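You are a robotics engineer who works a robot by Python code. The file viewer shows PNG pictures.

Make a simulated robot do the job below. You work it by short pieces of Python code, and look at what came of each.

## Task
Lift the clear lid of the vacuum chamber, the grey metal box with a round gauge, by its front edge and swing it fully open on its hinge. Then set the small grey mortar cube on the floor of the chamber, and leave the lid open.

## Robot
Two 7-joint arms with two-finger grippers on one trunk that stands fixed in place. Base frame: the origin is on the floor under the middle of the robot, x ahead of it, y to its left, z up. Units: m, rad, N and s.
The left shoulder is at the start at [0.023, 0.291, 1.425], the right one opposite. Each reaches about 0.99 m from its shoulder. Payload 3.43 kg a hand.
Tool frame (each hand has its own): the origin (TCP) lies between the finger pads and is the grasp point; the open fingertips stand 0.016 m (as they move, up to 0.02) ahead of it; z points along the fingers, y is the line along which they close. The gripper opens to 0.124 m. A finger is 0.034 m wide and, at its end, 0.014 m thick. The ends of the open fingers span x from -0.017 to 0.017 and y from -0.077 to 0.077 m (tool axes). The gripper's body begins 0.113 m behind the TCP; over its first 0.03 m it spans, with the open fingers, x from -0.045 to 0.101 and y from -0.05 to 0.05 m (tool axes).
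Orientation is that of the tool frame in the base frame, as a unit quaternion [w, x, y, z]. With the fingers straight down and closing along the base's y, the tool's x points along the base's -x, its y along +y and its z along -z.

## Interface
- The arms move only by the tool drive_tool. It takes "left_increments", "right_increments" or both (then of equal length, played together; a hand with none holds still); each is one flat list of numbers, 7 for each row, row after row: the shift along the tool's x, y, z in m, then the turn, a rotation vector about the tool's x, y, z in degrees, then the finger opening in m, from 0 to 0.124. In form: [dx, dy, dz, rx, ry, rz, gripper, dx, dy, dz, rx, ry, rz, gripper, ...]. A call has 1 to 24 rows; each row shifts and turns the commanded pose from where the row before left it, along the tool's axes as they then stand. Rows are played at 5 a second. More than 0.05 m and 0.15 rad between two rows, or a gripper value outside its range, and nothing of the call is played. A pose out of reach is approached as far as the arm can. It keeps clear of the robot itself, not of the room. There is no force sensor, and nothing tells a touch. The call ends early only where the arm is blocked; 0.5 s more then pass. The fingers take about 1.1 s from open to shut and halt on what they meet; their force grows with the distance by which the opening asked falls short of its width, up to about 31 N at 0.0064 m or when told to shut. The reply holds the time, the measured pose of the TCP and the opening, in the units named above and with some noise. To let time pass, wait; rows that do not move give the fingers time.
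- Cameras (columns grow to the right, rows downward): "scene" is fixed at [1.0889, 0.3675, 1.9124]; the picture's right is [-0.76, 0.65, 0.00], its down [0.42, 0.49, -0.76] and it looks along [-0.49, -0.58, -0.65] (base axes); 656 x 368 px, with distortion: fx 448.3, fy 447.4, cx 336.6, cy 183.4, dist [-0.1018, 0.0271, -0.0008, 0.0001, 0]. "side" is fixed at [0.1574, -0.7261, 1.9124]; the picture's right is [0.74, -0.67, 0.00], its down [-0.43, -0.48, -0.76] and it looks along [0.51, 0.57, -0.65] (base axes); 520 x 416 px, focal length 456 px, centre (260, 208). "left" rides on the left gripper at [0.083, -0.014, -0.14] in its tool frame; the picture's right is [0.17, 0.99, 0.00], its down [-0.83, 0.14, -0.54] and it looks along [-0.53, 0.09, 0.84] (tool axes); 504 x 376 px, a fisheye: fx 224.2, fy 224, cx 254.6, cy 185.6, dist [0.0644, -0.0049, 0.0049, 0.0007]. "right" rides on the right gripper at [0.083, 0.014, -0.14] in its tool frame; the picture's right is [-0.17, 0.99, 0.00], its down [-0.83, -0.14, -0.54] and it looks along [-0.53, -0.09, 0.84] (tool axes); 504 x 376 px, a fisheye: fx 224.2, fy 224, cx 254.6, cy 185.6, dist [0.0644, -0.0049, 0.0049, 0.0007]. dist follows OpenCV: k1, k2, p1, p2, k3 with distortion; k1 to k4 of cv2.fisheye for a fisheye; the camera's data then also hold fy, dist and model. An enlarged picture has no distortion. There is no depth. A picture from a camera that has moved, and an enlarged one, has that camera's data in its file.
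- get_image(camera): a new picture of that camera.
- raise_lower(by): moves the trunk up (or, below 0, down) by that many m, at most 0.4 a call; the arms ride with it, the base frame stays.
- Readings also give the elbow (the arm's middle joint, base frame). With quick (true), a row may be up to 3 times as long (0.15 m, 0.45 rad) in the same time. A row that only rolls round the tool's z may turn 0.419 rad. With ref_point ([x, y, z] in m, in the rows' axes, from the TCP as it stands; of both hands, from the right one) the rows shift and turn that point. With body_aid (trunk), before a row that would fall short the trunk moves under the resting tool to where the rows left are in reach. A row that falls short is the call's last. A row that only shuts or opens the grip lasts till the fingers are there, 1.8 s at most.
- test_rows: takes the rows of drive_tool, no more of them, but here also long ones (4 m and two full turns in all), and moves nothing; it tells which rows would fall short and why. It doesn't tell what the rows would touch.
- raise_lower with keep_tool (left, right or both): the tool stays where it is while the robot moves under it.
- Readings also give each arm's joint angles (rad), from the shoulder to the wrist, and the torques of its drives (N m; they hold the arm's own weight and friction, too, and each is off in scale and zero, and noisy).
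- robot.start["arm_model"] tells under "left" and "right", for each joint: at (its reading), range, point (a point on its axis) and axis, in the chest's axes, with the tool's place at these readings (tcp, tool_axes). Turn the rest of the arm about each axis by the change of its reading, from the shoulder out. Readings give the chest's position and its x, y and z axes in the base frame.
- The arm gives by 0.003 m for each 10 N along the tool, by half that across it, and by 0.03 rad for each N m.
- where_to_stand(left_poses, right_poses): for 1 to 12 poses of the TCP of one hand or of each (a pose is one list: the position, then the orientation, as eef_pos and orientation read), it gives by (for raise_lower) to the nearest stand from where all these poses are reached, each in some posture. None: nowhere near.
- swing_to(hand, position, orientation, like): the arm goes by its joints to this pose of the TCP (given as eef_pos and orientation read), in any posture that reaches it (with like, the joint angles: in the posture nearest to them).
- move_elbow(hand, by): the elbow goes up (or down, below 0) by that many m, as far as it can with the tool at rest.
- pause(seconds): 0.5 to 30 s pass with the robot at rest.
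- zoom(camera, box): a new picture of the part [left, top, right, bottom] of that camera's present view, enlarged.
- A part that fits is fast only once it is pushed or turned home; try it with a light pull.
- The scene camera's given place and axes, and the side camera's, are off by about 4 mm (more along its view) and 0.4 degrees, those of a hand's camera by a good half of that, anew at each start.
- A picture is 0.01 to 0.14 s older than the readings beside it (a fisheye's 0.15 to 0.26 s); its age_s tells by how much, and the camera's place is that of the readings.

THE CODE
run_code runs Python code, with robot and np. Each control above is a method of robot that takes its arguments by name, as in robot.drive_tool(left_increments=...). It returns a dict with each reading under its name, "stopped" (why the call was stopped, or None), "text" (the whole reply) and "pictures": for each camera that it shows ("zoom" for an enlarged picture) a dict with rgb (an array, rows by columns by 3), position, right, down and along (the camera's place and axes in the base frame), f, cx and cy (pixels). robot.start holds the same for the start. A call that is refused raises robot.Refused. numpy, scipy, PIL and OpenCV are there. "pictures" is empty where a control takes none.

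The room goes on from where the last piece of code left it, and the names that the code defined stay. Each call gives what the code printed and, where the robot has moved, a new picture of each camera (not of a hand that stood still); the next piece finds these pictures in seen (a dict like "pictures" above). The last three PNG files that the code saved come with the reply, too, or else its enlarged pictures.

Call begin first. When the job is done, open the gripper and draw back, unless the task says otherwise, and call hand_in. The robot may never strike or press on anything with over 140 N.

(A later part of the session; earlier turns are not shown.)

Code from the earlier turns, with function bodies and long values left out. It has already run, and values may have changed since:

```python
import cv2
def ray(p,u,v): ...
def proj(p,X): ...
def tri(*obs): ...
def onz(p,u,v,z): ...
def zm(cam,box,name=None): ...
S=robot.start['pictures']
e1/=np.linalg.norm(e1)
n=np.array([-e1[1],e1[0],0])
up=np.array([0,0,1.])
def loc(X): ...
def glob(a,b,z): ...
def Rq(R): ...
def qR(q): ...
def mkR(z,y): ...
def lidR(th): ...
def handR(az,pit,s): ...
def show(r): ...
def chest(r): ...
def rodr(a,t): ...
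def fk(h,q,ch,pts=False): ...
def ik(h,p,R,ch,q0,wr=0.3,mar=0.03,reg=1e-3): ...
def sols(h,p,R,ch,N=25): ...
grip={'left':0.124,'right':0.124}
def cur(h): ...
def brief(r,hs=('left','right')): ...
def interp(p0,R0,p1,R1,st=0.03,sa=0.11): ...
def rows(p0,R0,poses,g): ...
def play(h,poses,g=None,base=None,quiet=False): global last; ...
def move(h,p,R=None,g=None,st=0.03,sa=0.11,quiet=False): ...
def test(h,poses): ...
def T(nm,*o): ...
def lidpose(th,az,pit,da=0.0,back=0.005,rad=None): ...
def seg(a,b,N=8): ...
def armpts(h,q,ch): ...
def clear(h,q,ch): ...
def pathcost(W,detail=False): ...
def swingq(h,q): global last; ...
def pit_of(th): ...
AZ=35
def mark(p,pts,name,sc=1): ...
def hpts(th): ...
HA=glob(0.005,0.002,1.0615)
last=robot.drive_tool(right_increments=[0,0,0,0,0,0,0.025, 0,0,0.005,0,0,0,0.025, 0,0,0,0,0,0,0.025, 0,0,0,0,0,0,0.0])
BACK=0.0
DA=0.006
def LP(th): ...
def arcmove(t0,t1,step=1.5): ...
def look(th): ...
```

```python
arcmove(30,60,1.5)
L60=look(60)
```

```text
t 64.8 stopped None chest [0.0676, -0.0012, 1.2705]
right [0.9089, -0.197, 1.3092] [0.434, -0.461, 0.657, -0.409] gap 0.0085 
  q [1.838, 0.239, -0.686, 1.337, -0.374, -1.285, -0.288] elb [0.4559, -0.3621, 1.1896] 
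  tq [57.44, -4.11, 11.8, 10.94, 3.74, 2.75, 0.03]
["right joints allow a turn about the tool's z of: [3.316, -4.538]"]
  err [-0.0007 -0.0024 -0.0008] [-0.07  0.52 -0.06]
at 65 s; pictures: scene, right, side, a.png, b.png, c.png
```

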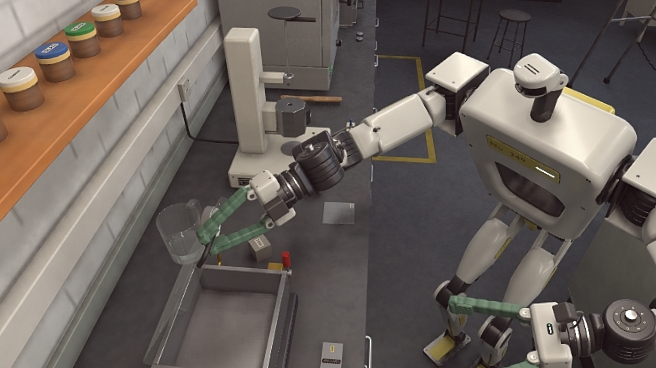

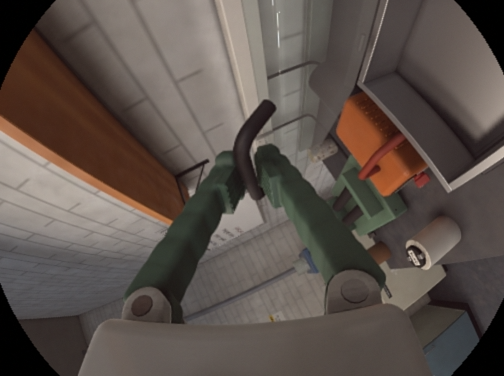

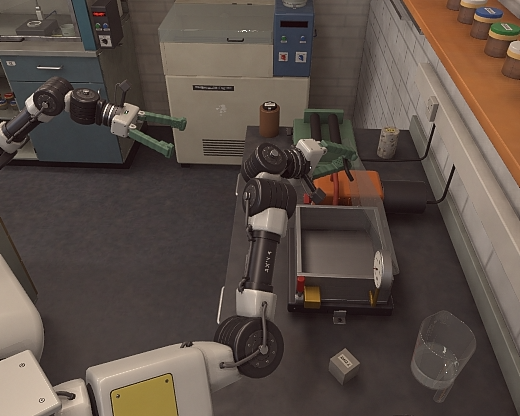

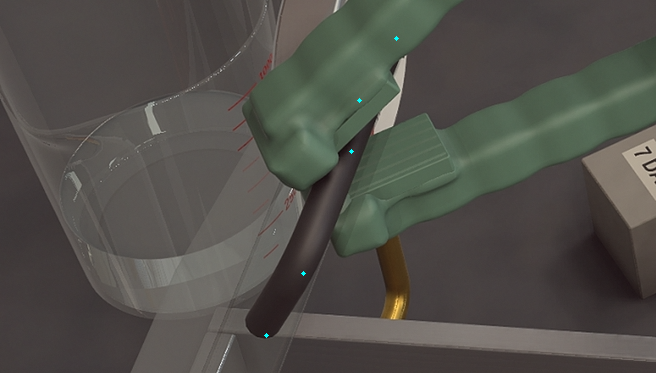

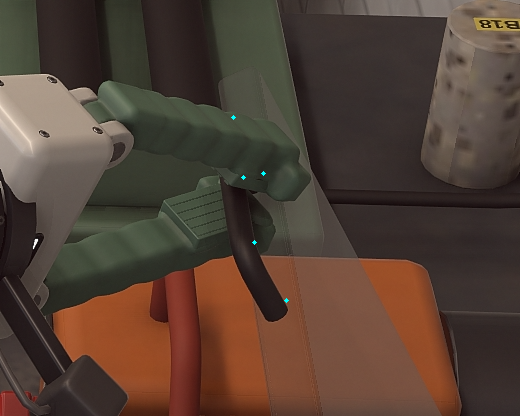

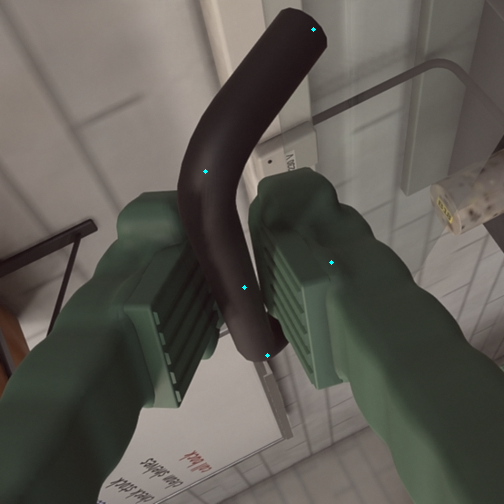

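```python
arcmove(60,82,1.3)
L82=look(82)
```

```text
t 68.7 stopped None chest [0.0674, -0.0009, 1.2708]
right [0.9838, -0.2711, 1.3456] [0.434, -0.464, 0.651, -0.416] gap 0.0066 
  q [1.998, 0.239, -0.672, 0.939, -0.361, -0.998, -0.408] elb [0.4618, -0.3641, 1.253] 
  tq [69.0, -4.2, 11.04, 13.62, 6.05, 3.96, 0.12]
["right joints allow a turn about the tool's z of: [3.316, -4.363]"]
  err [ 0.0008 -0.0035 -0.0001] [-0.1   0.93  0.13]
at 69 s; pictures: scene, right, side, a.png, b.png, c.png
```

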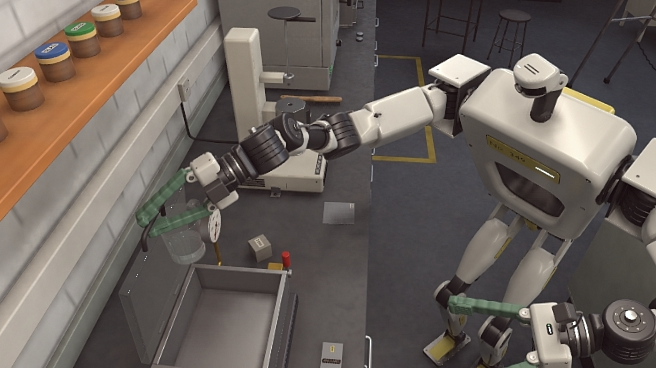

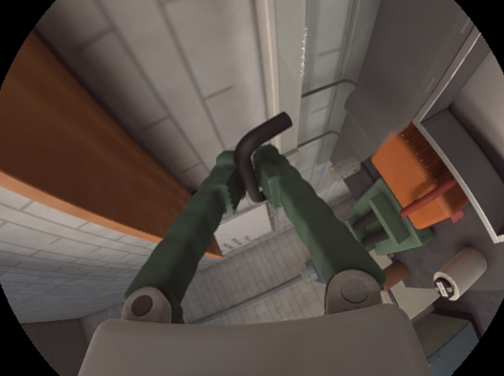

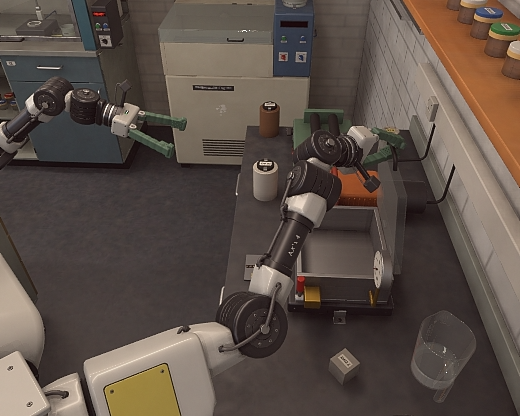

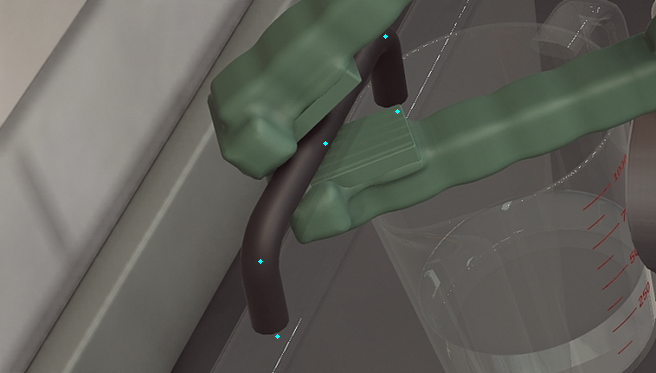

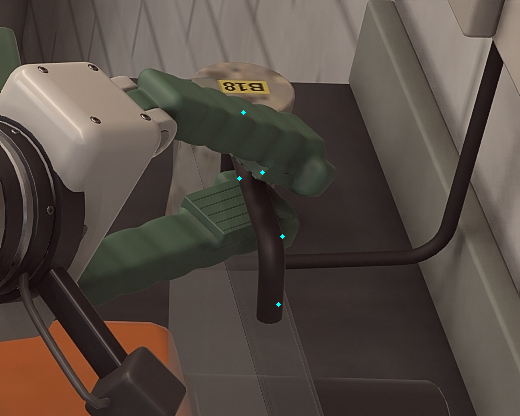

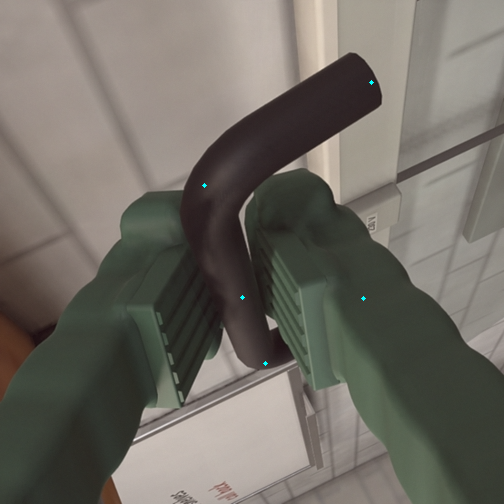

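```python
def LP(th): return lidpose(th,AZ,np.interp(th,[0,15,60,82,95,104],[4,8,20,18.68,16,10]),da=DA,back=BACK,rad=np.interp(th,[82,88],[0.287,0.284]))
test('right',[LP(t) for t in (86,90,95,98,100,102,104,106)])
arcmove(82,95,1.0)
L95=look(95)
```

```text
right hand would fall short: row 8 (row 8: the arm is stretched; short by 0.01 m and 0.0 rad; no clear posture reaches the last pose from here; with body_aid the robot looks for a place from which the rows are in reach)
t 71.7 stopped None chest [0.0672, -0.001, 1.2718]
right [1.0278, -0.3161, 1.3457] [0.442, -0.463, 0.632, -0.436] gap 0.0032 
  q [2.091, 0.206, -0.735, 0.618, -0.267, -0.735, -0.515] elb [0.4639, -0.3489, 1.2864] 
  tq [61.73, -1.07, 7.23, 11.02, 5.43, 2.37, 0.0]
["right joints allow a turn about the tool's z of: [3.491, -4.189]"]
  err [-0.0011 -0.0029  0.0013] [-0.14  0.18  0.42]
at 72 s; pictures: scene, right, side, a.png, b.png, c.png
```

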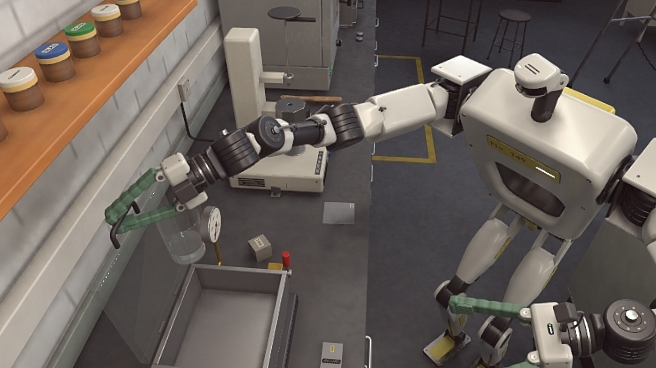

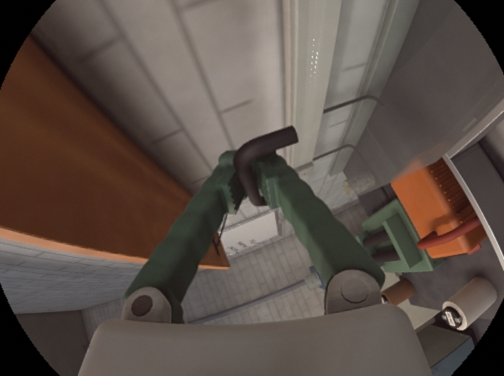

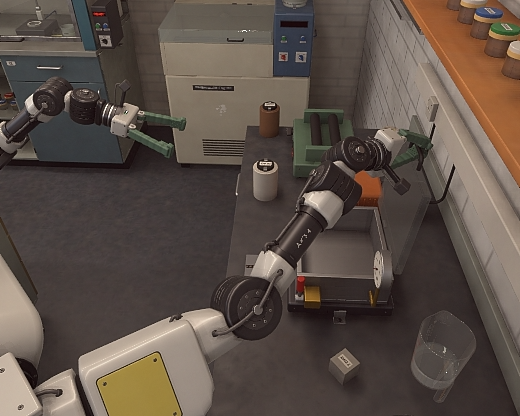

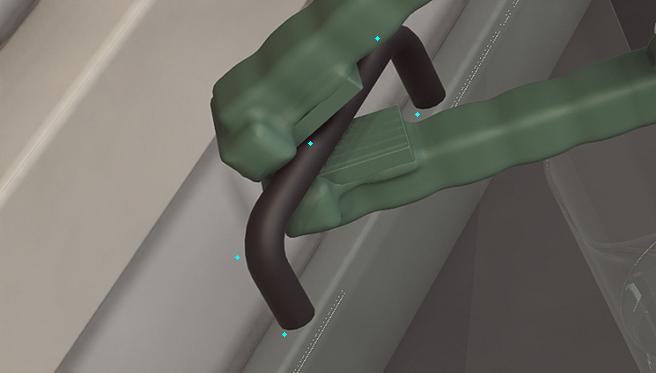

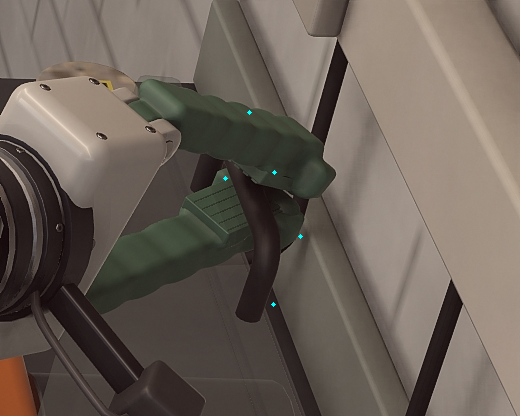

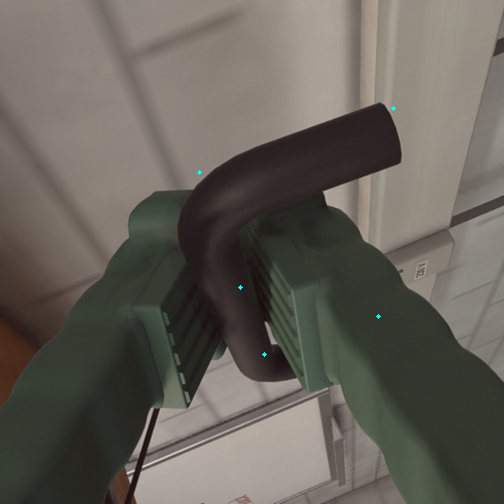

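```python
arcmove(95,99,0.8)
L99=look(99)
```

```text
t 73.2 stopped None chest [0.0672, -0.001, 1.2718]
right [1.0411, -0.3307, 1.3437] [0.445, -0.462, 0.619, -0.453] gap 0.0027 
  q [2.119, 0.183, -0.768, 0.492, -0.215, -0.623, -0.56] elb [0.4622, -0.3414, 1.295] 
  tq [62.93, -0.29, 5.81, 11.16, 5.77, 2.4, 0.03]
["right joints allow a turn about the tool's z of: [3.665, -4.014]"]
  err [-0.0017 -0.0036  0.0017] [0.05 0.26 0.32]
at 73 s; pictures: scene, right, side, a.png, b.png, c.png
```

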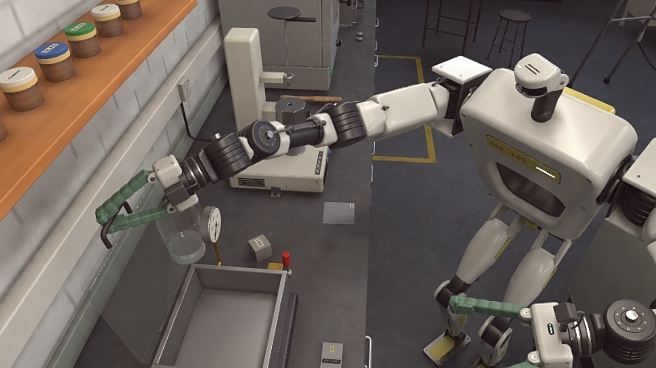

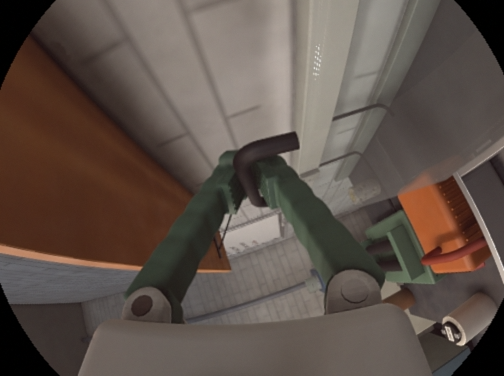

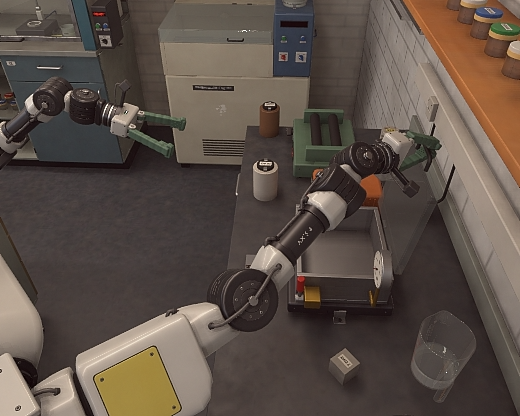

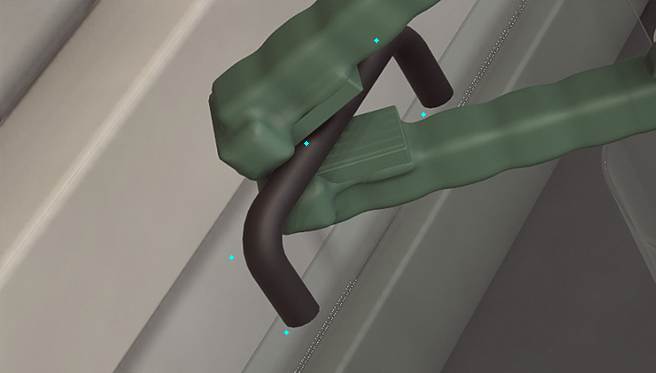

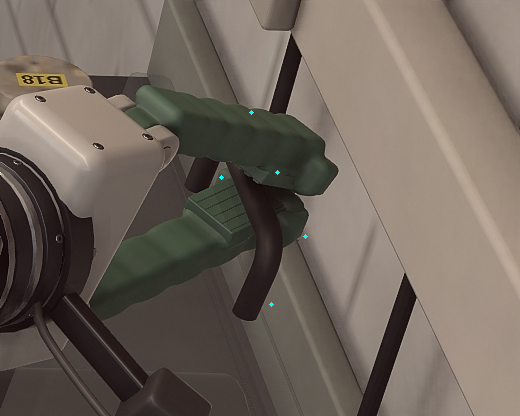

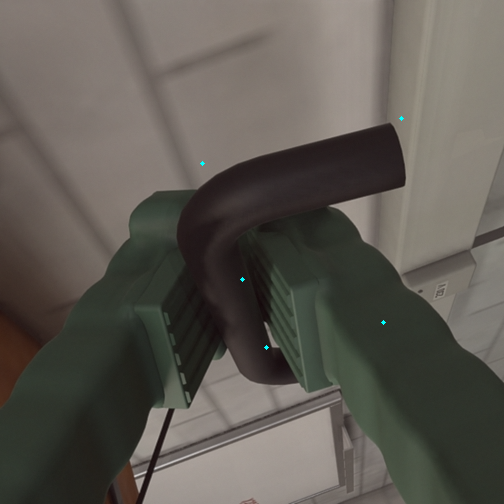

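```python
LPold=LP
def LP(th): return lidpose(th,AZ,np.interp(th,[0,15,60,82,95,104,108],[4,8,20,18.68,16,10,7]),da=DA,back=BACK,rad=np.interp(th,[82,88,99,102],[0.287,0.284,0.284,0.2825]))
test('right',[LP(t) for t in (101,102,103,104,105,106)])
arcmove(99,103,0.7)
L103=look(103)
```

```text
right hand would fall short: row 4, 5, 6 (row 4: the arm is stretched; short by 0.005 m and 0.0 rad; no clear posture reaches the last pose from here; with body_aid the robot looks for a place from which the rows are in reach)
t 74.9 stopped None chest [0.0663, -0.0007, 1.2662]
right [1.053, -0.3404, 1.3421] [0.45, -0.463, 0.602, -0.47] gap 0.0 
  q [2.201, 0.079, -0.665, 0.176, -0.11, -0.426, -0.773] elb [0.467, -0.3025, 1.3219] 
  tq [62.65, 2.57, 1.81, 12.55, 5.86, 2.84, 0.09]
["right joints allow a turn about the tool's z of: [4.363, -2.269]"]
  err [-0.0034  0.0002  0.0053] [0.04 0.09 0.68]
at 75 s; pictures: scene, right, side, a.png, b.png, c.png
```

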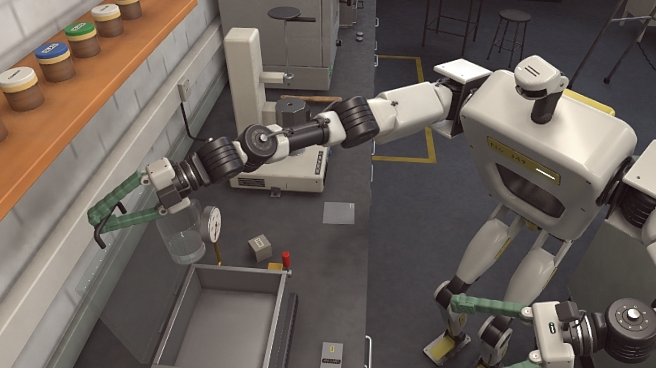

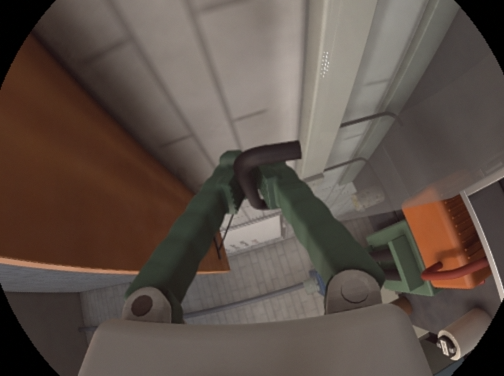

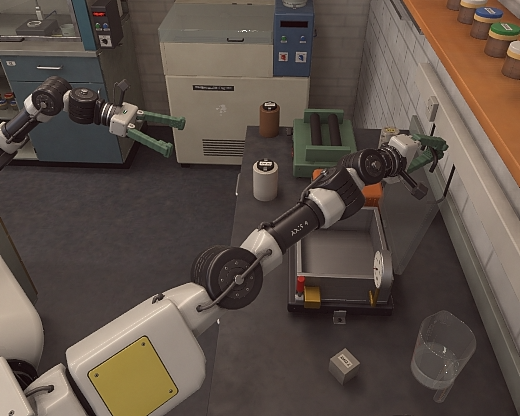

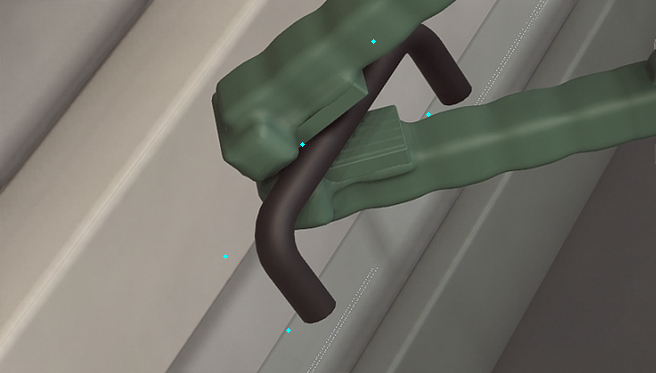

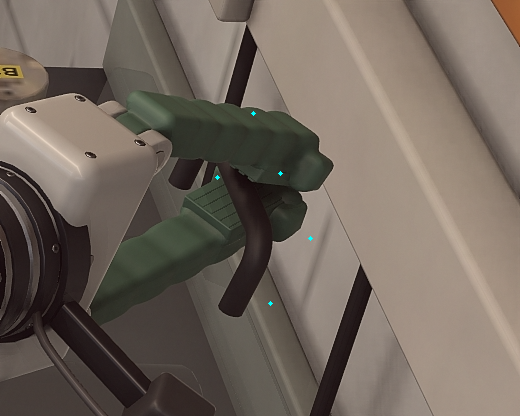

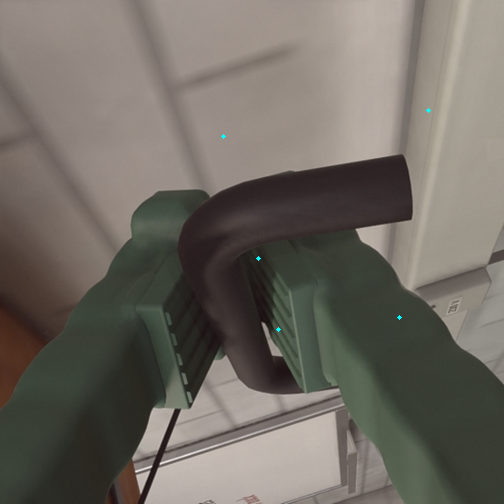

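```python
grip['right']=0.007
last=robot.drive_tool(right_increments=[0,0,0,0,0,0,0.0035]+[0,0,0,0,0,0,0.007]*4);brief(last,('right',))
La=look(100)
```

```text
t 76.0 stopped None chest [0.066, -0.0021, 1.2673]
right [1.0554, -0.3422, 1.3394] [0.446, -0.461, 0.606, -0.47] gap 0.006 
  q [2.201, 0.075, -0.649, 0.173, -0.098, -0.436, -0.787] elb [0.4617, -0.3002, 1.3188] 
  tq [46.97, -0.41, 1.49, 7.17, 1.57, 0.32, -0.01]
["right joints allow a turn about the tool's z of: [4.363, -2.269]"]
at 76 s; pictures: scene, right, side, a.png, b.png, c.png
```

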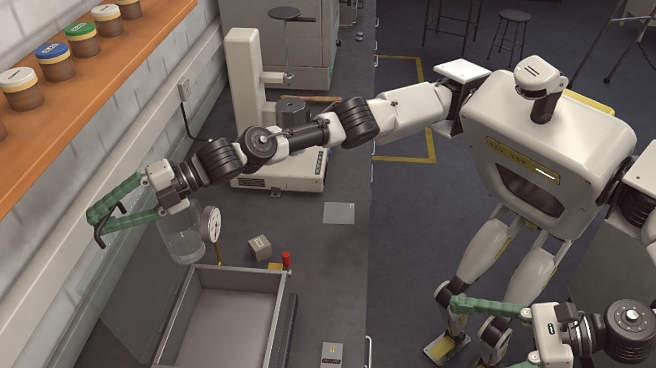

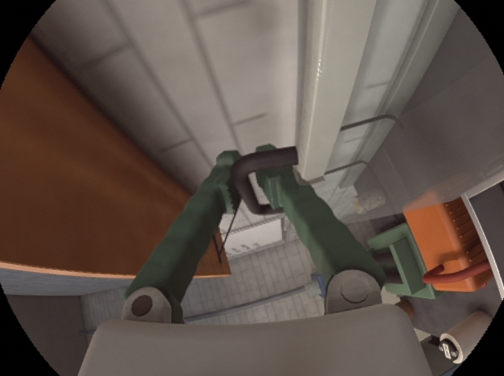

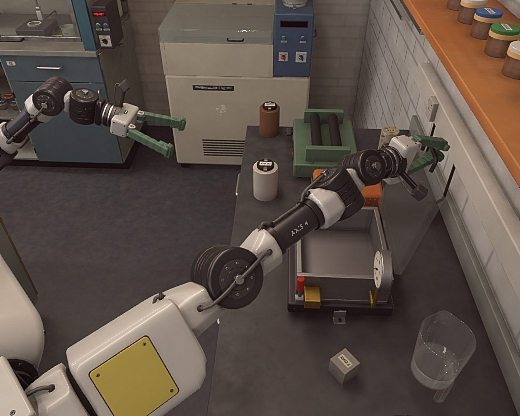

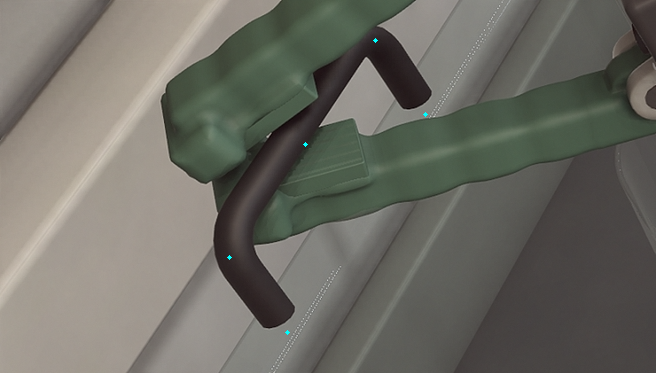

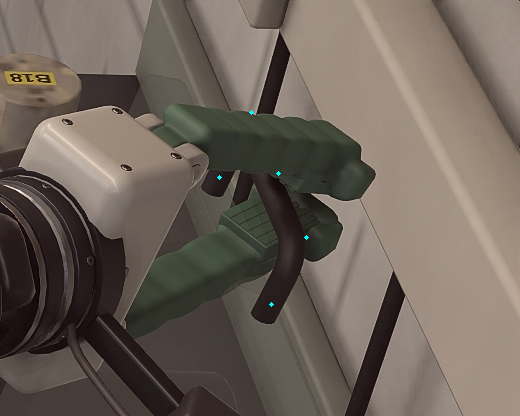

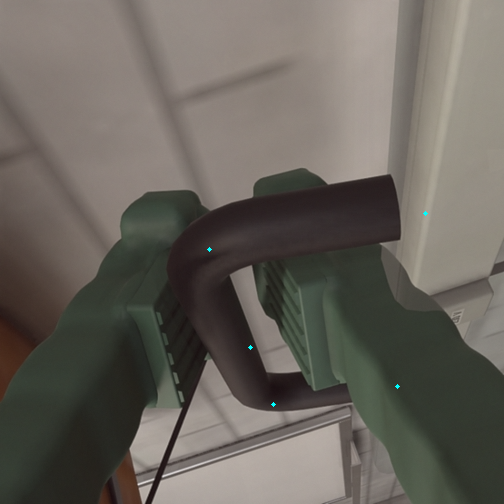

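```python
p,R=cur('right');print(R)
grip['right']=0.016
last=robot.drive_tool(right_increments=[0,-0.003,-0.002,0,0,0,0.010, 0,-0.001,-0.002,0,0,0,0.016, 0,0,0,0,0,0,0.016, 0,0,0,0,0,0,0.016]);brief(last,('right',))
Lb=look(100)
```

```text
[[-0.1768 -0.1396  0.9743]
 [-0.9784  0.1328 -0.1585]
 [-0.1073 -0.9813 -0.16  ]]
t 76.9 stopped None chest [0.0661, 0.0002, 1.2647]
right [1.0523, -0.3424, 1.3421] [0.445, -0.461, 0.608, -0.469] gap 0.0155 
  q [2.159, 0.119, -0.66, 0.314, -0.117, -0.517, -0.759] elb [0.4653, -0.3171, 1.3077] 
  tq [46.9, -1.01, 2.13, 8.38, 1.54, 0.87, -0.02]
["right joints allow a turn about the tool's z of: [4.887, -2.793]"]
at 77 s; pictures: scene, right, side, a.png, b.png, c.png
```

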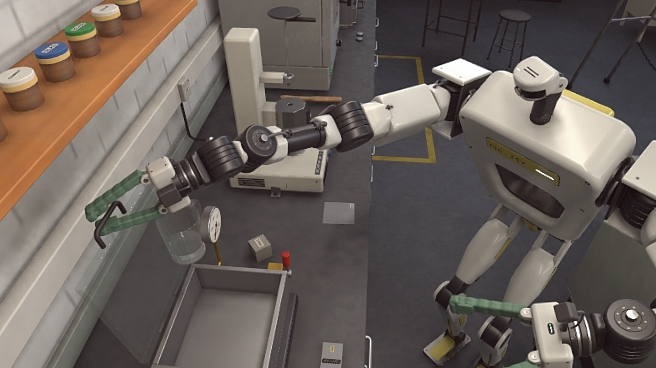

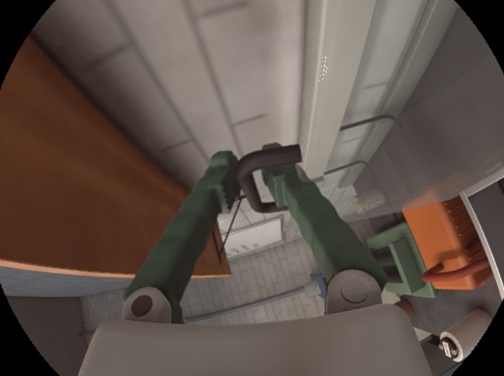

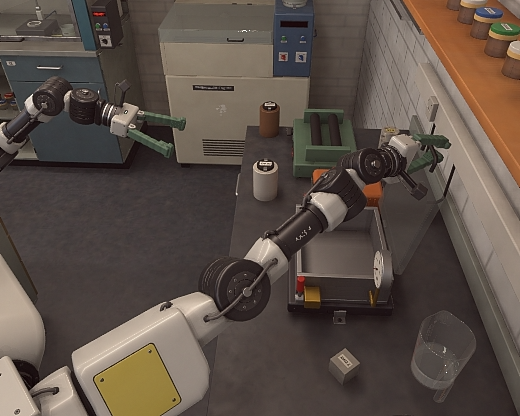

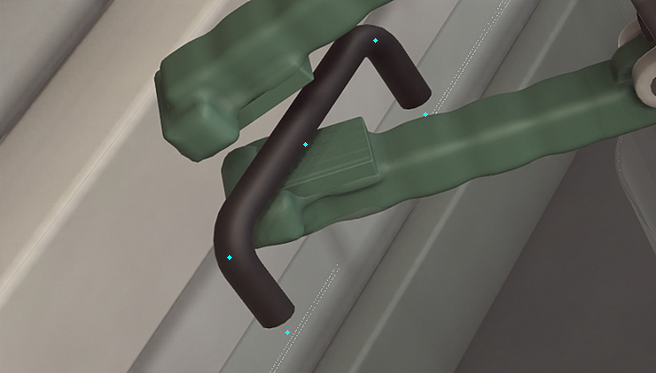

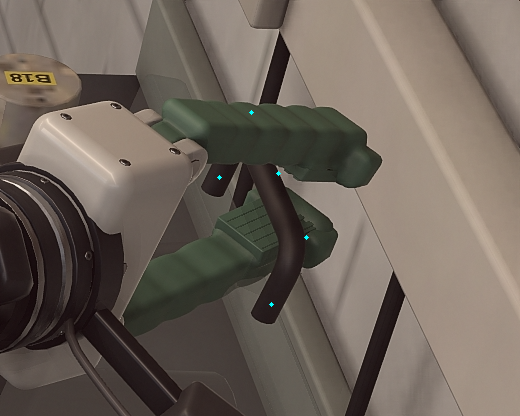

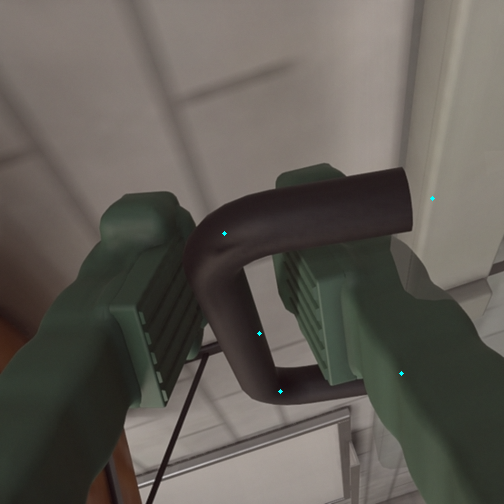

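```python
last=robot.drive_tool(right_increments=[0,0,-0.006,0,0,0,0.016]*7+[0,0,-0.015,0,0,0,0.016]*3);brief(last,('right',))
Lc=look(100)
```

```text
t 80.0 stopped None chest [0.066, -0.0004, 1.2691]
right [0.9673, -0.3269, 1.3554] [0.446, -0.461, 0.607, -0.47] gap 0.0155 
  q [1.876, 0.34, -0.593, 1.127, -0.215, -0.972, -0.641] elb [0.4473, -0.4018, 1.2065] 
  tq [45.97, 0.81, 7.12, 6.69, 2.11, 0.69, 0.04]
["right joints allow a turn about the tool's z of: [3.142, -4.189]"]
at 80 s; pictures: scene, right, side, a.png, b.png, c.png
```

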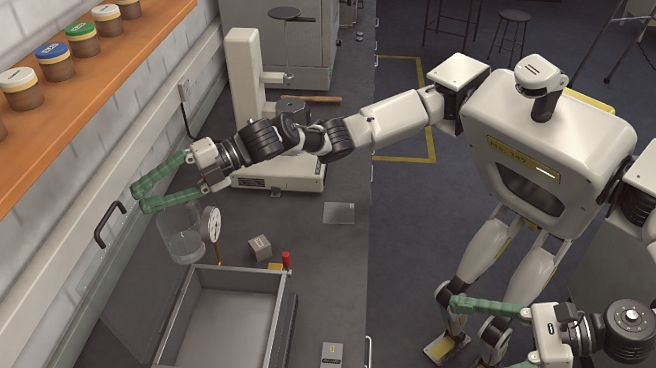

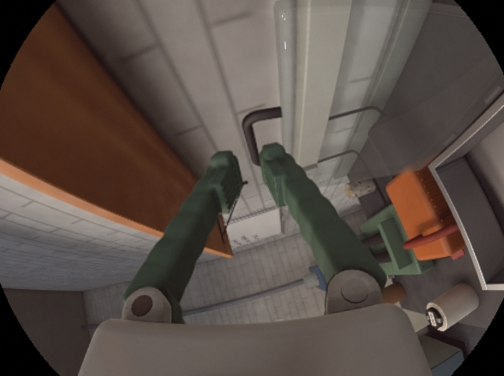

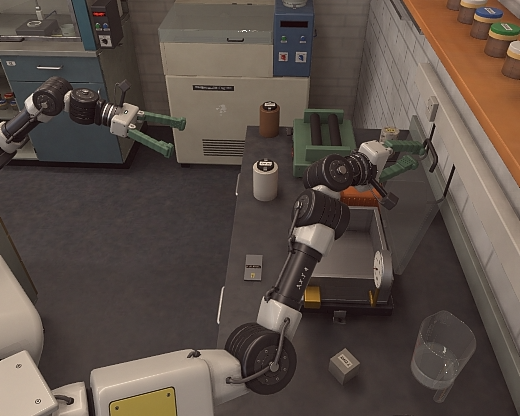

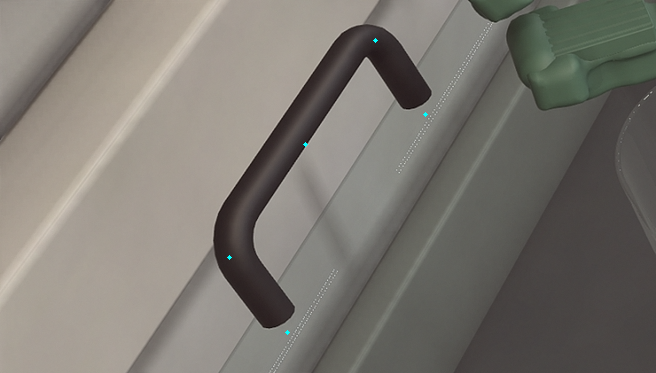

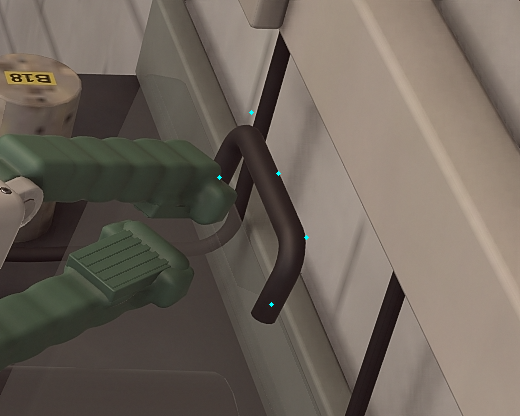

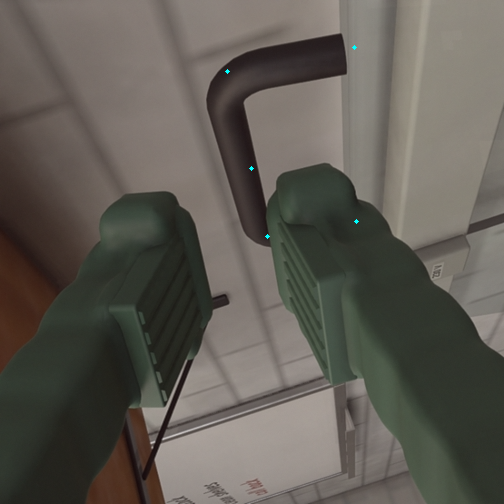

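```python
def PP(th,gap=0.0,a=-0.08,r_=0.236):
    return HA+a*e1+lidR(th)@(n*r_-up*(0.034+gap)),handR(35,9,-1)
print(PP(100)[0],PP(115)[0])
test('right',[PP(100,0.03),PP(100),PP(105),PP(110),PP(115),PP(120)])
q=np.array(last['right_joint angles'])
for th in (94,100,110):
    q,e,er=ik('right',*PP(th),chest(last),q,reg=3e-3);print(q.round(2),clear('right',q,chest(last)))
p,R=cur('right')
move('right',p+0.03*n,R,g=0.0,quiet=True)
move('right',*PP(100,0.03),quiet=True)
move('right',*PP(100,0.008),st=0.008)
cH=HA+lidR(100)@(n*0.27)
u,v=proj(S['scene'],cH)[0];boxH=[u-50,v-40,u+70,v+28]
ref=zm('scene',boxH,'a.png')
u,v=proj(S['side'],cH)[0];boxS=[u-50,v-20,u+40,v+60]
refS=zm('side',boxS,'b.png')
```

```text
[ 0.956  -0.3621  1.2998] [ 0.9996 -0.4054  1.2898]
every row is in reach
[ 1.72  0.45 -0.63  1.34 -0.14 -0.97 -0.62] ('gauge', np.float64(0.175), array([ 0.94, -0.34,  1.3 ]), array([ 0.42, -0.44,  1.15]), array([ 0.7 , -0.3 ,  1.33]), np.float64(1.15))
[ 1.74  0.45 -0.62  1.25 -0.15 -0.9  -0.63] ('gauge', np.float64(0.176), array([ 0.96, -0.36,  1.3 ]), array([ 0.43, -0.44,  1.16]), array([ 0.72, -0.32,  1.33]), np.float64(1.16))
[ 1.79  0.43 -0.62  1.07 -0.16 -0.78 -0.66] ('gauge', np.float64(0.176), array([ 0.99, -0.39,  1.29]), array([ 0.43, -0.43,  1.18]), array([ 0.75, -0.35,  1.33]), np.float64(1.18))
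  err [-0.0017  0.0002  0.0006] [0. 0. 0.]
  err [ 0.     -0.0013  0.0008] [-0.15  0.1  -0.04]
t 83.4 stopped None chest [0.0658, -0.0003, 1.2692]
right [0.951, -0.3553, 1.3007] [0.448, -0.46, 0.595, -0.485] gap 0.0 
  q [1.744, 0.449, -0.634, 1.267, -0.152, -0.922, -0.625] elb [0.4277, -0.4423, 1.1619] 
  tq [43.69, 2.53, 8.38, 6.41, 2.31, 0.81, -0.1]
["right joints allow a turn about the tool's z of: [3.142, -4.189]"]
  err [ 0.0006  0.0012 -0.0005] [-0.15  0.1  -0.04]
at 83 s; pictures: scene, right, side, a.png, b.png
```

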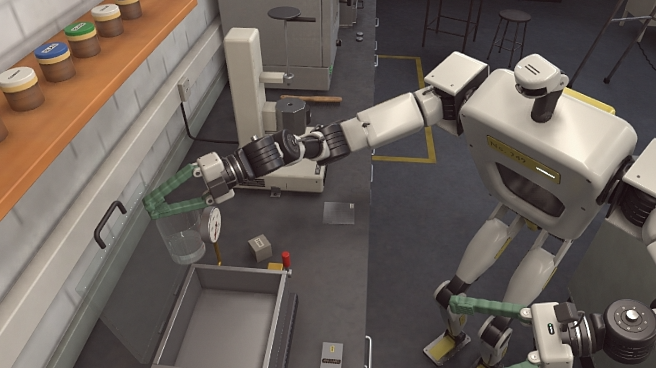

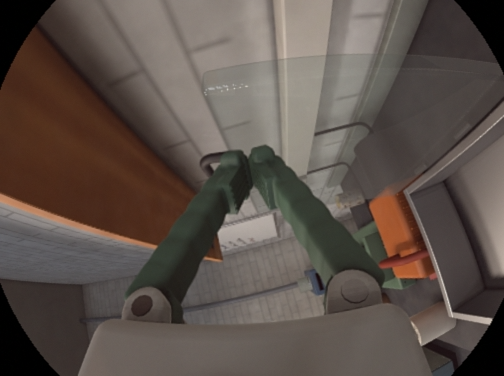

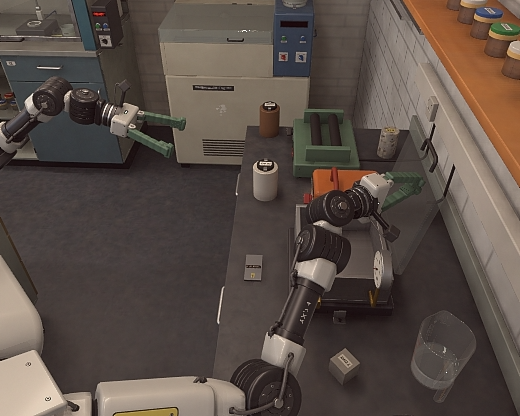

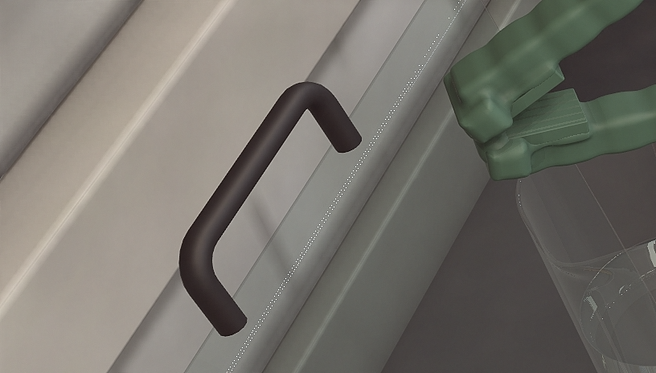

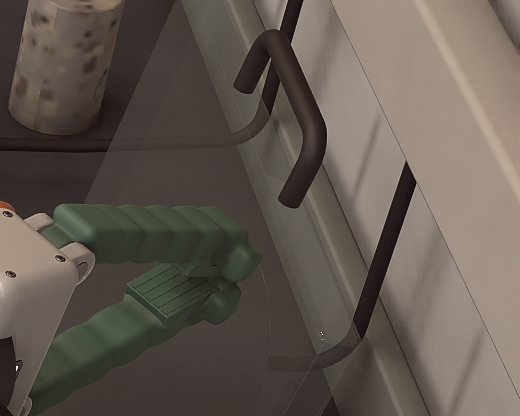

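```python
def hcent(z):
    g=z['rgb'].astype(float).mean(2);m=(g<75).astype(np.uint8);m[:,400:]=0;m[:30]=0
    nl,lab,st,cen=cv2.connectedComponentsWithStats(m)
    best=None
    for i in range(1,nl):
        if st[i,4]>3000 and st[i,0]>0 and (best is None or st[i,4]>st[best,4]): best=i
    return cen[best].round(1),st[best,4]
def jac(h,q,ch):
    p0,R0=fk(h,q,ch);J=np.zeros((3,7))
    for i in range(7):
        d=np.zeros(7);d[i]=1e-4;J[:,i]=(fk(h,q+d,ch)[0]-p0)/1e-4
    return J
def force(h,t0):
    q=np.array(last[h+'_joint angles']);J=jac(h,q,chest(last));dt=np.array(last[h+'_joint torques'])-t0
    w=1/np.array([3,2,1.5,1.2,0.4,0.4,0.3])
    return np.linalg.lstsq(J.T*w[:,None],dt*w,rcond=None)[0]
t0=np.array(last['right_joint torques']);c0=hcent(ref);print(c0)
prev=PP(100,0.008)
for g_ in (0.005,0.002,-0.001,-0.004,-0.007):
    nx=PP(100,g_);play('right',[nx,nx],base=prev,quiet=True);prev=nx
    z=zm('scene',boxH,'a.png');F=force('right',t0)
    print(g_,hcent(z),'F',F.round(1),'along -n',round(-F@n,1),last['right_joint torques'])
    if np.linalg.norm(F)>25: break
```

```text
(array([253.2, 197.1]), np.int32(9439))
  err [ 0.0017 -0.0009  0.0005] [-0.14  0.23 -0.04]
0.005 (array([253.2, 197. ]), np.int32(9453)) F [-1.6  0.7 -0.4] along -n -1.6 [44.02, 1.56, 9.16, 6.62, 2.01, 0.78, -0.04]
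  err [ 0.0017  0.0001 -0.0008] [-0.15  0.1  -0.04]
0.002 (array([253.3, 197. ]), np.int32(9435)) F [-2.4  0.3  0.2] along -n -1.9 [44.5, 2.44, 8.39, 6.9, 2.28, 0.76, -0.09]
  err [ 0.0021 -0.0014 -0.0005] [-0.15  0.1  -0.04]
-0.001 (array([253.2, 197. ]), np.int32(9463)) F [-1.4  0.5 -0.5] along -n -1.3 [44.32, 1.68, 8.85, 6.43, 2.07, 0.71, -0.02]
  err [0.0025 0.0007 0.0007] [-0.15  0.1  -0.04]
-0.004 (array([253.2, 196.9]), np.int32(9500)) F [-1.6 -0.8 -1. ] along -n -0.6 [42.42, 3.52, 8.54, 6.02, 2.22, 0.46, -0.04]
  err [0.0005 0.0027 0.0011] [-0.14  0.23 -0.04]
-0.007 (array([253.1, 196.9]), np.int32(9505)) F [ 4.9 -3.4  0.5] along -n 5.9 [43.55, 5.37, 10.14, 4.59, 2.8, 0.58, -0.02]
at 86 s; pictures: scene, right, side, a.png
```

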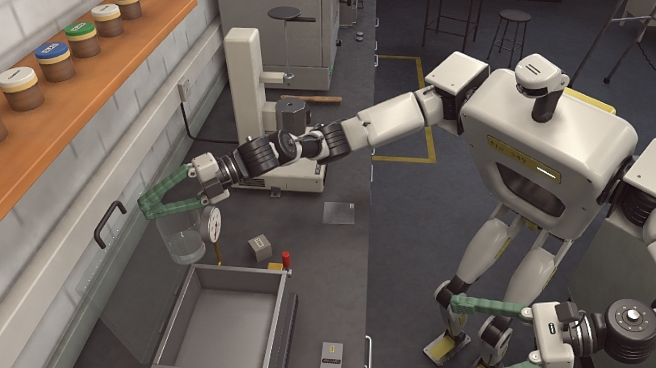

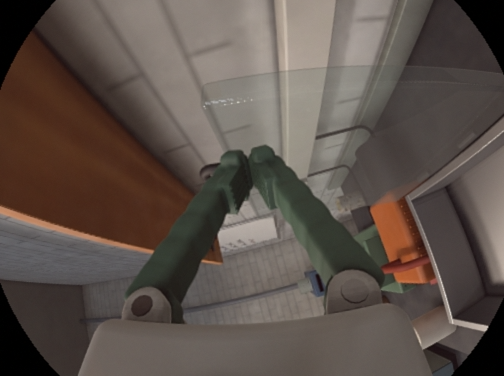

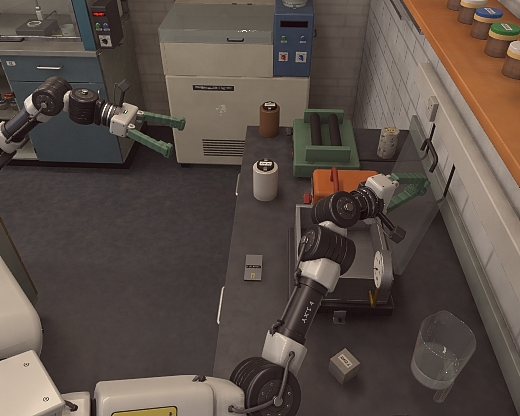

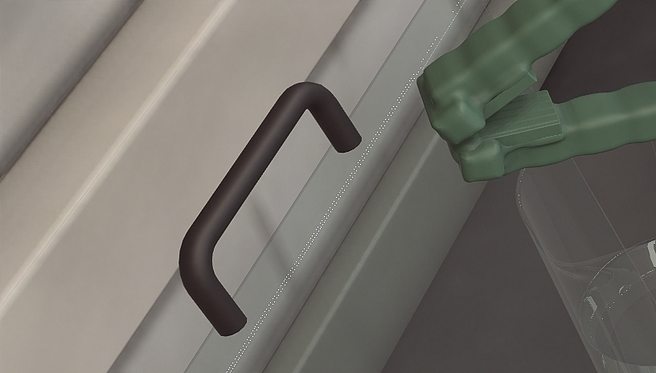

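```python
for g_ in (-0.009,-0.011,-0.013,-0.015):
    nx=PP(100,g_);play('right',[nx,nx],base=prev,quiet=True);prev=nx
    z=zm('scene',boxH,'a.png');F=force('right',t0)
    print(g_,hcent(z),'F',F.round(1),'along -n',round(-F@n,1),last['right_joint torques'])
    if np.linalg.norm(F)>21: break
```

```text
err [-0.0009  0.0041  0.0014] [-0.26  0.12 -0.04]
-0.009 (array([253.2, 196.9]), np.int32(9506)) F [ 8.  -5.2  0.7] along -n 9.3 [43.69, 6.98, 9.83, 3.62, 3.17, 0.45, -0.04]
  err [-0.0023  0.0054  0.0018] [-0.09  0.16  0.01]
-0.011 (array([253.2, 196.9]), np.int32(9492)) F [ 9.2 -7.3  0.9] along -n 11.6 [43.35, 8.8, 10.62, 2.81, 3.49, 0.22, -0.06]
  err [-0.0036  0.0068  0.0021] [-0.09  0.16  0.01]
-0.013 (array([253.2, 196.9]), np.int32(9479)) F [11.1 -8.8  1.6] along -n 14.1 [44.26, 9.5, 11.09, 2.16, 3.91, 0.11, -0.1]
  err [-0.005   0.0082  0.0025] [-0.09  0.16  0.01]
-0.015 (array([253.2, 197. ]), np.int32(9459)) F [ 13.7 -10.4   3.2] along -n 17.1 [46.19, 10.73, 12.11, 1.75, 4.4, 0.21, -0.15]
at 88 s; pictures: scene, side, a.png
```

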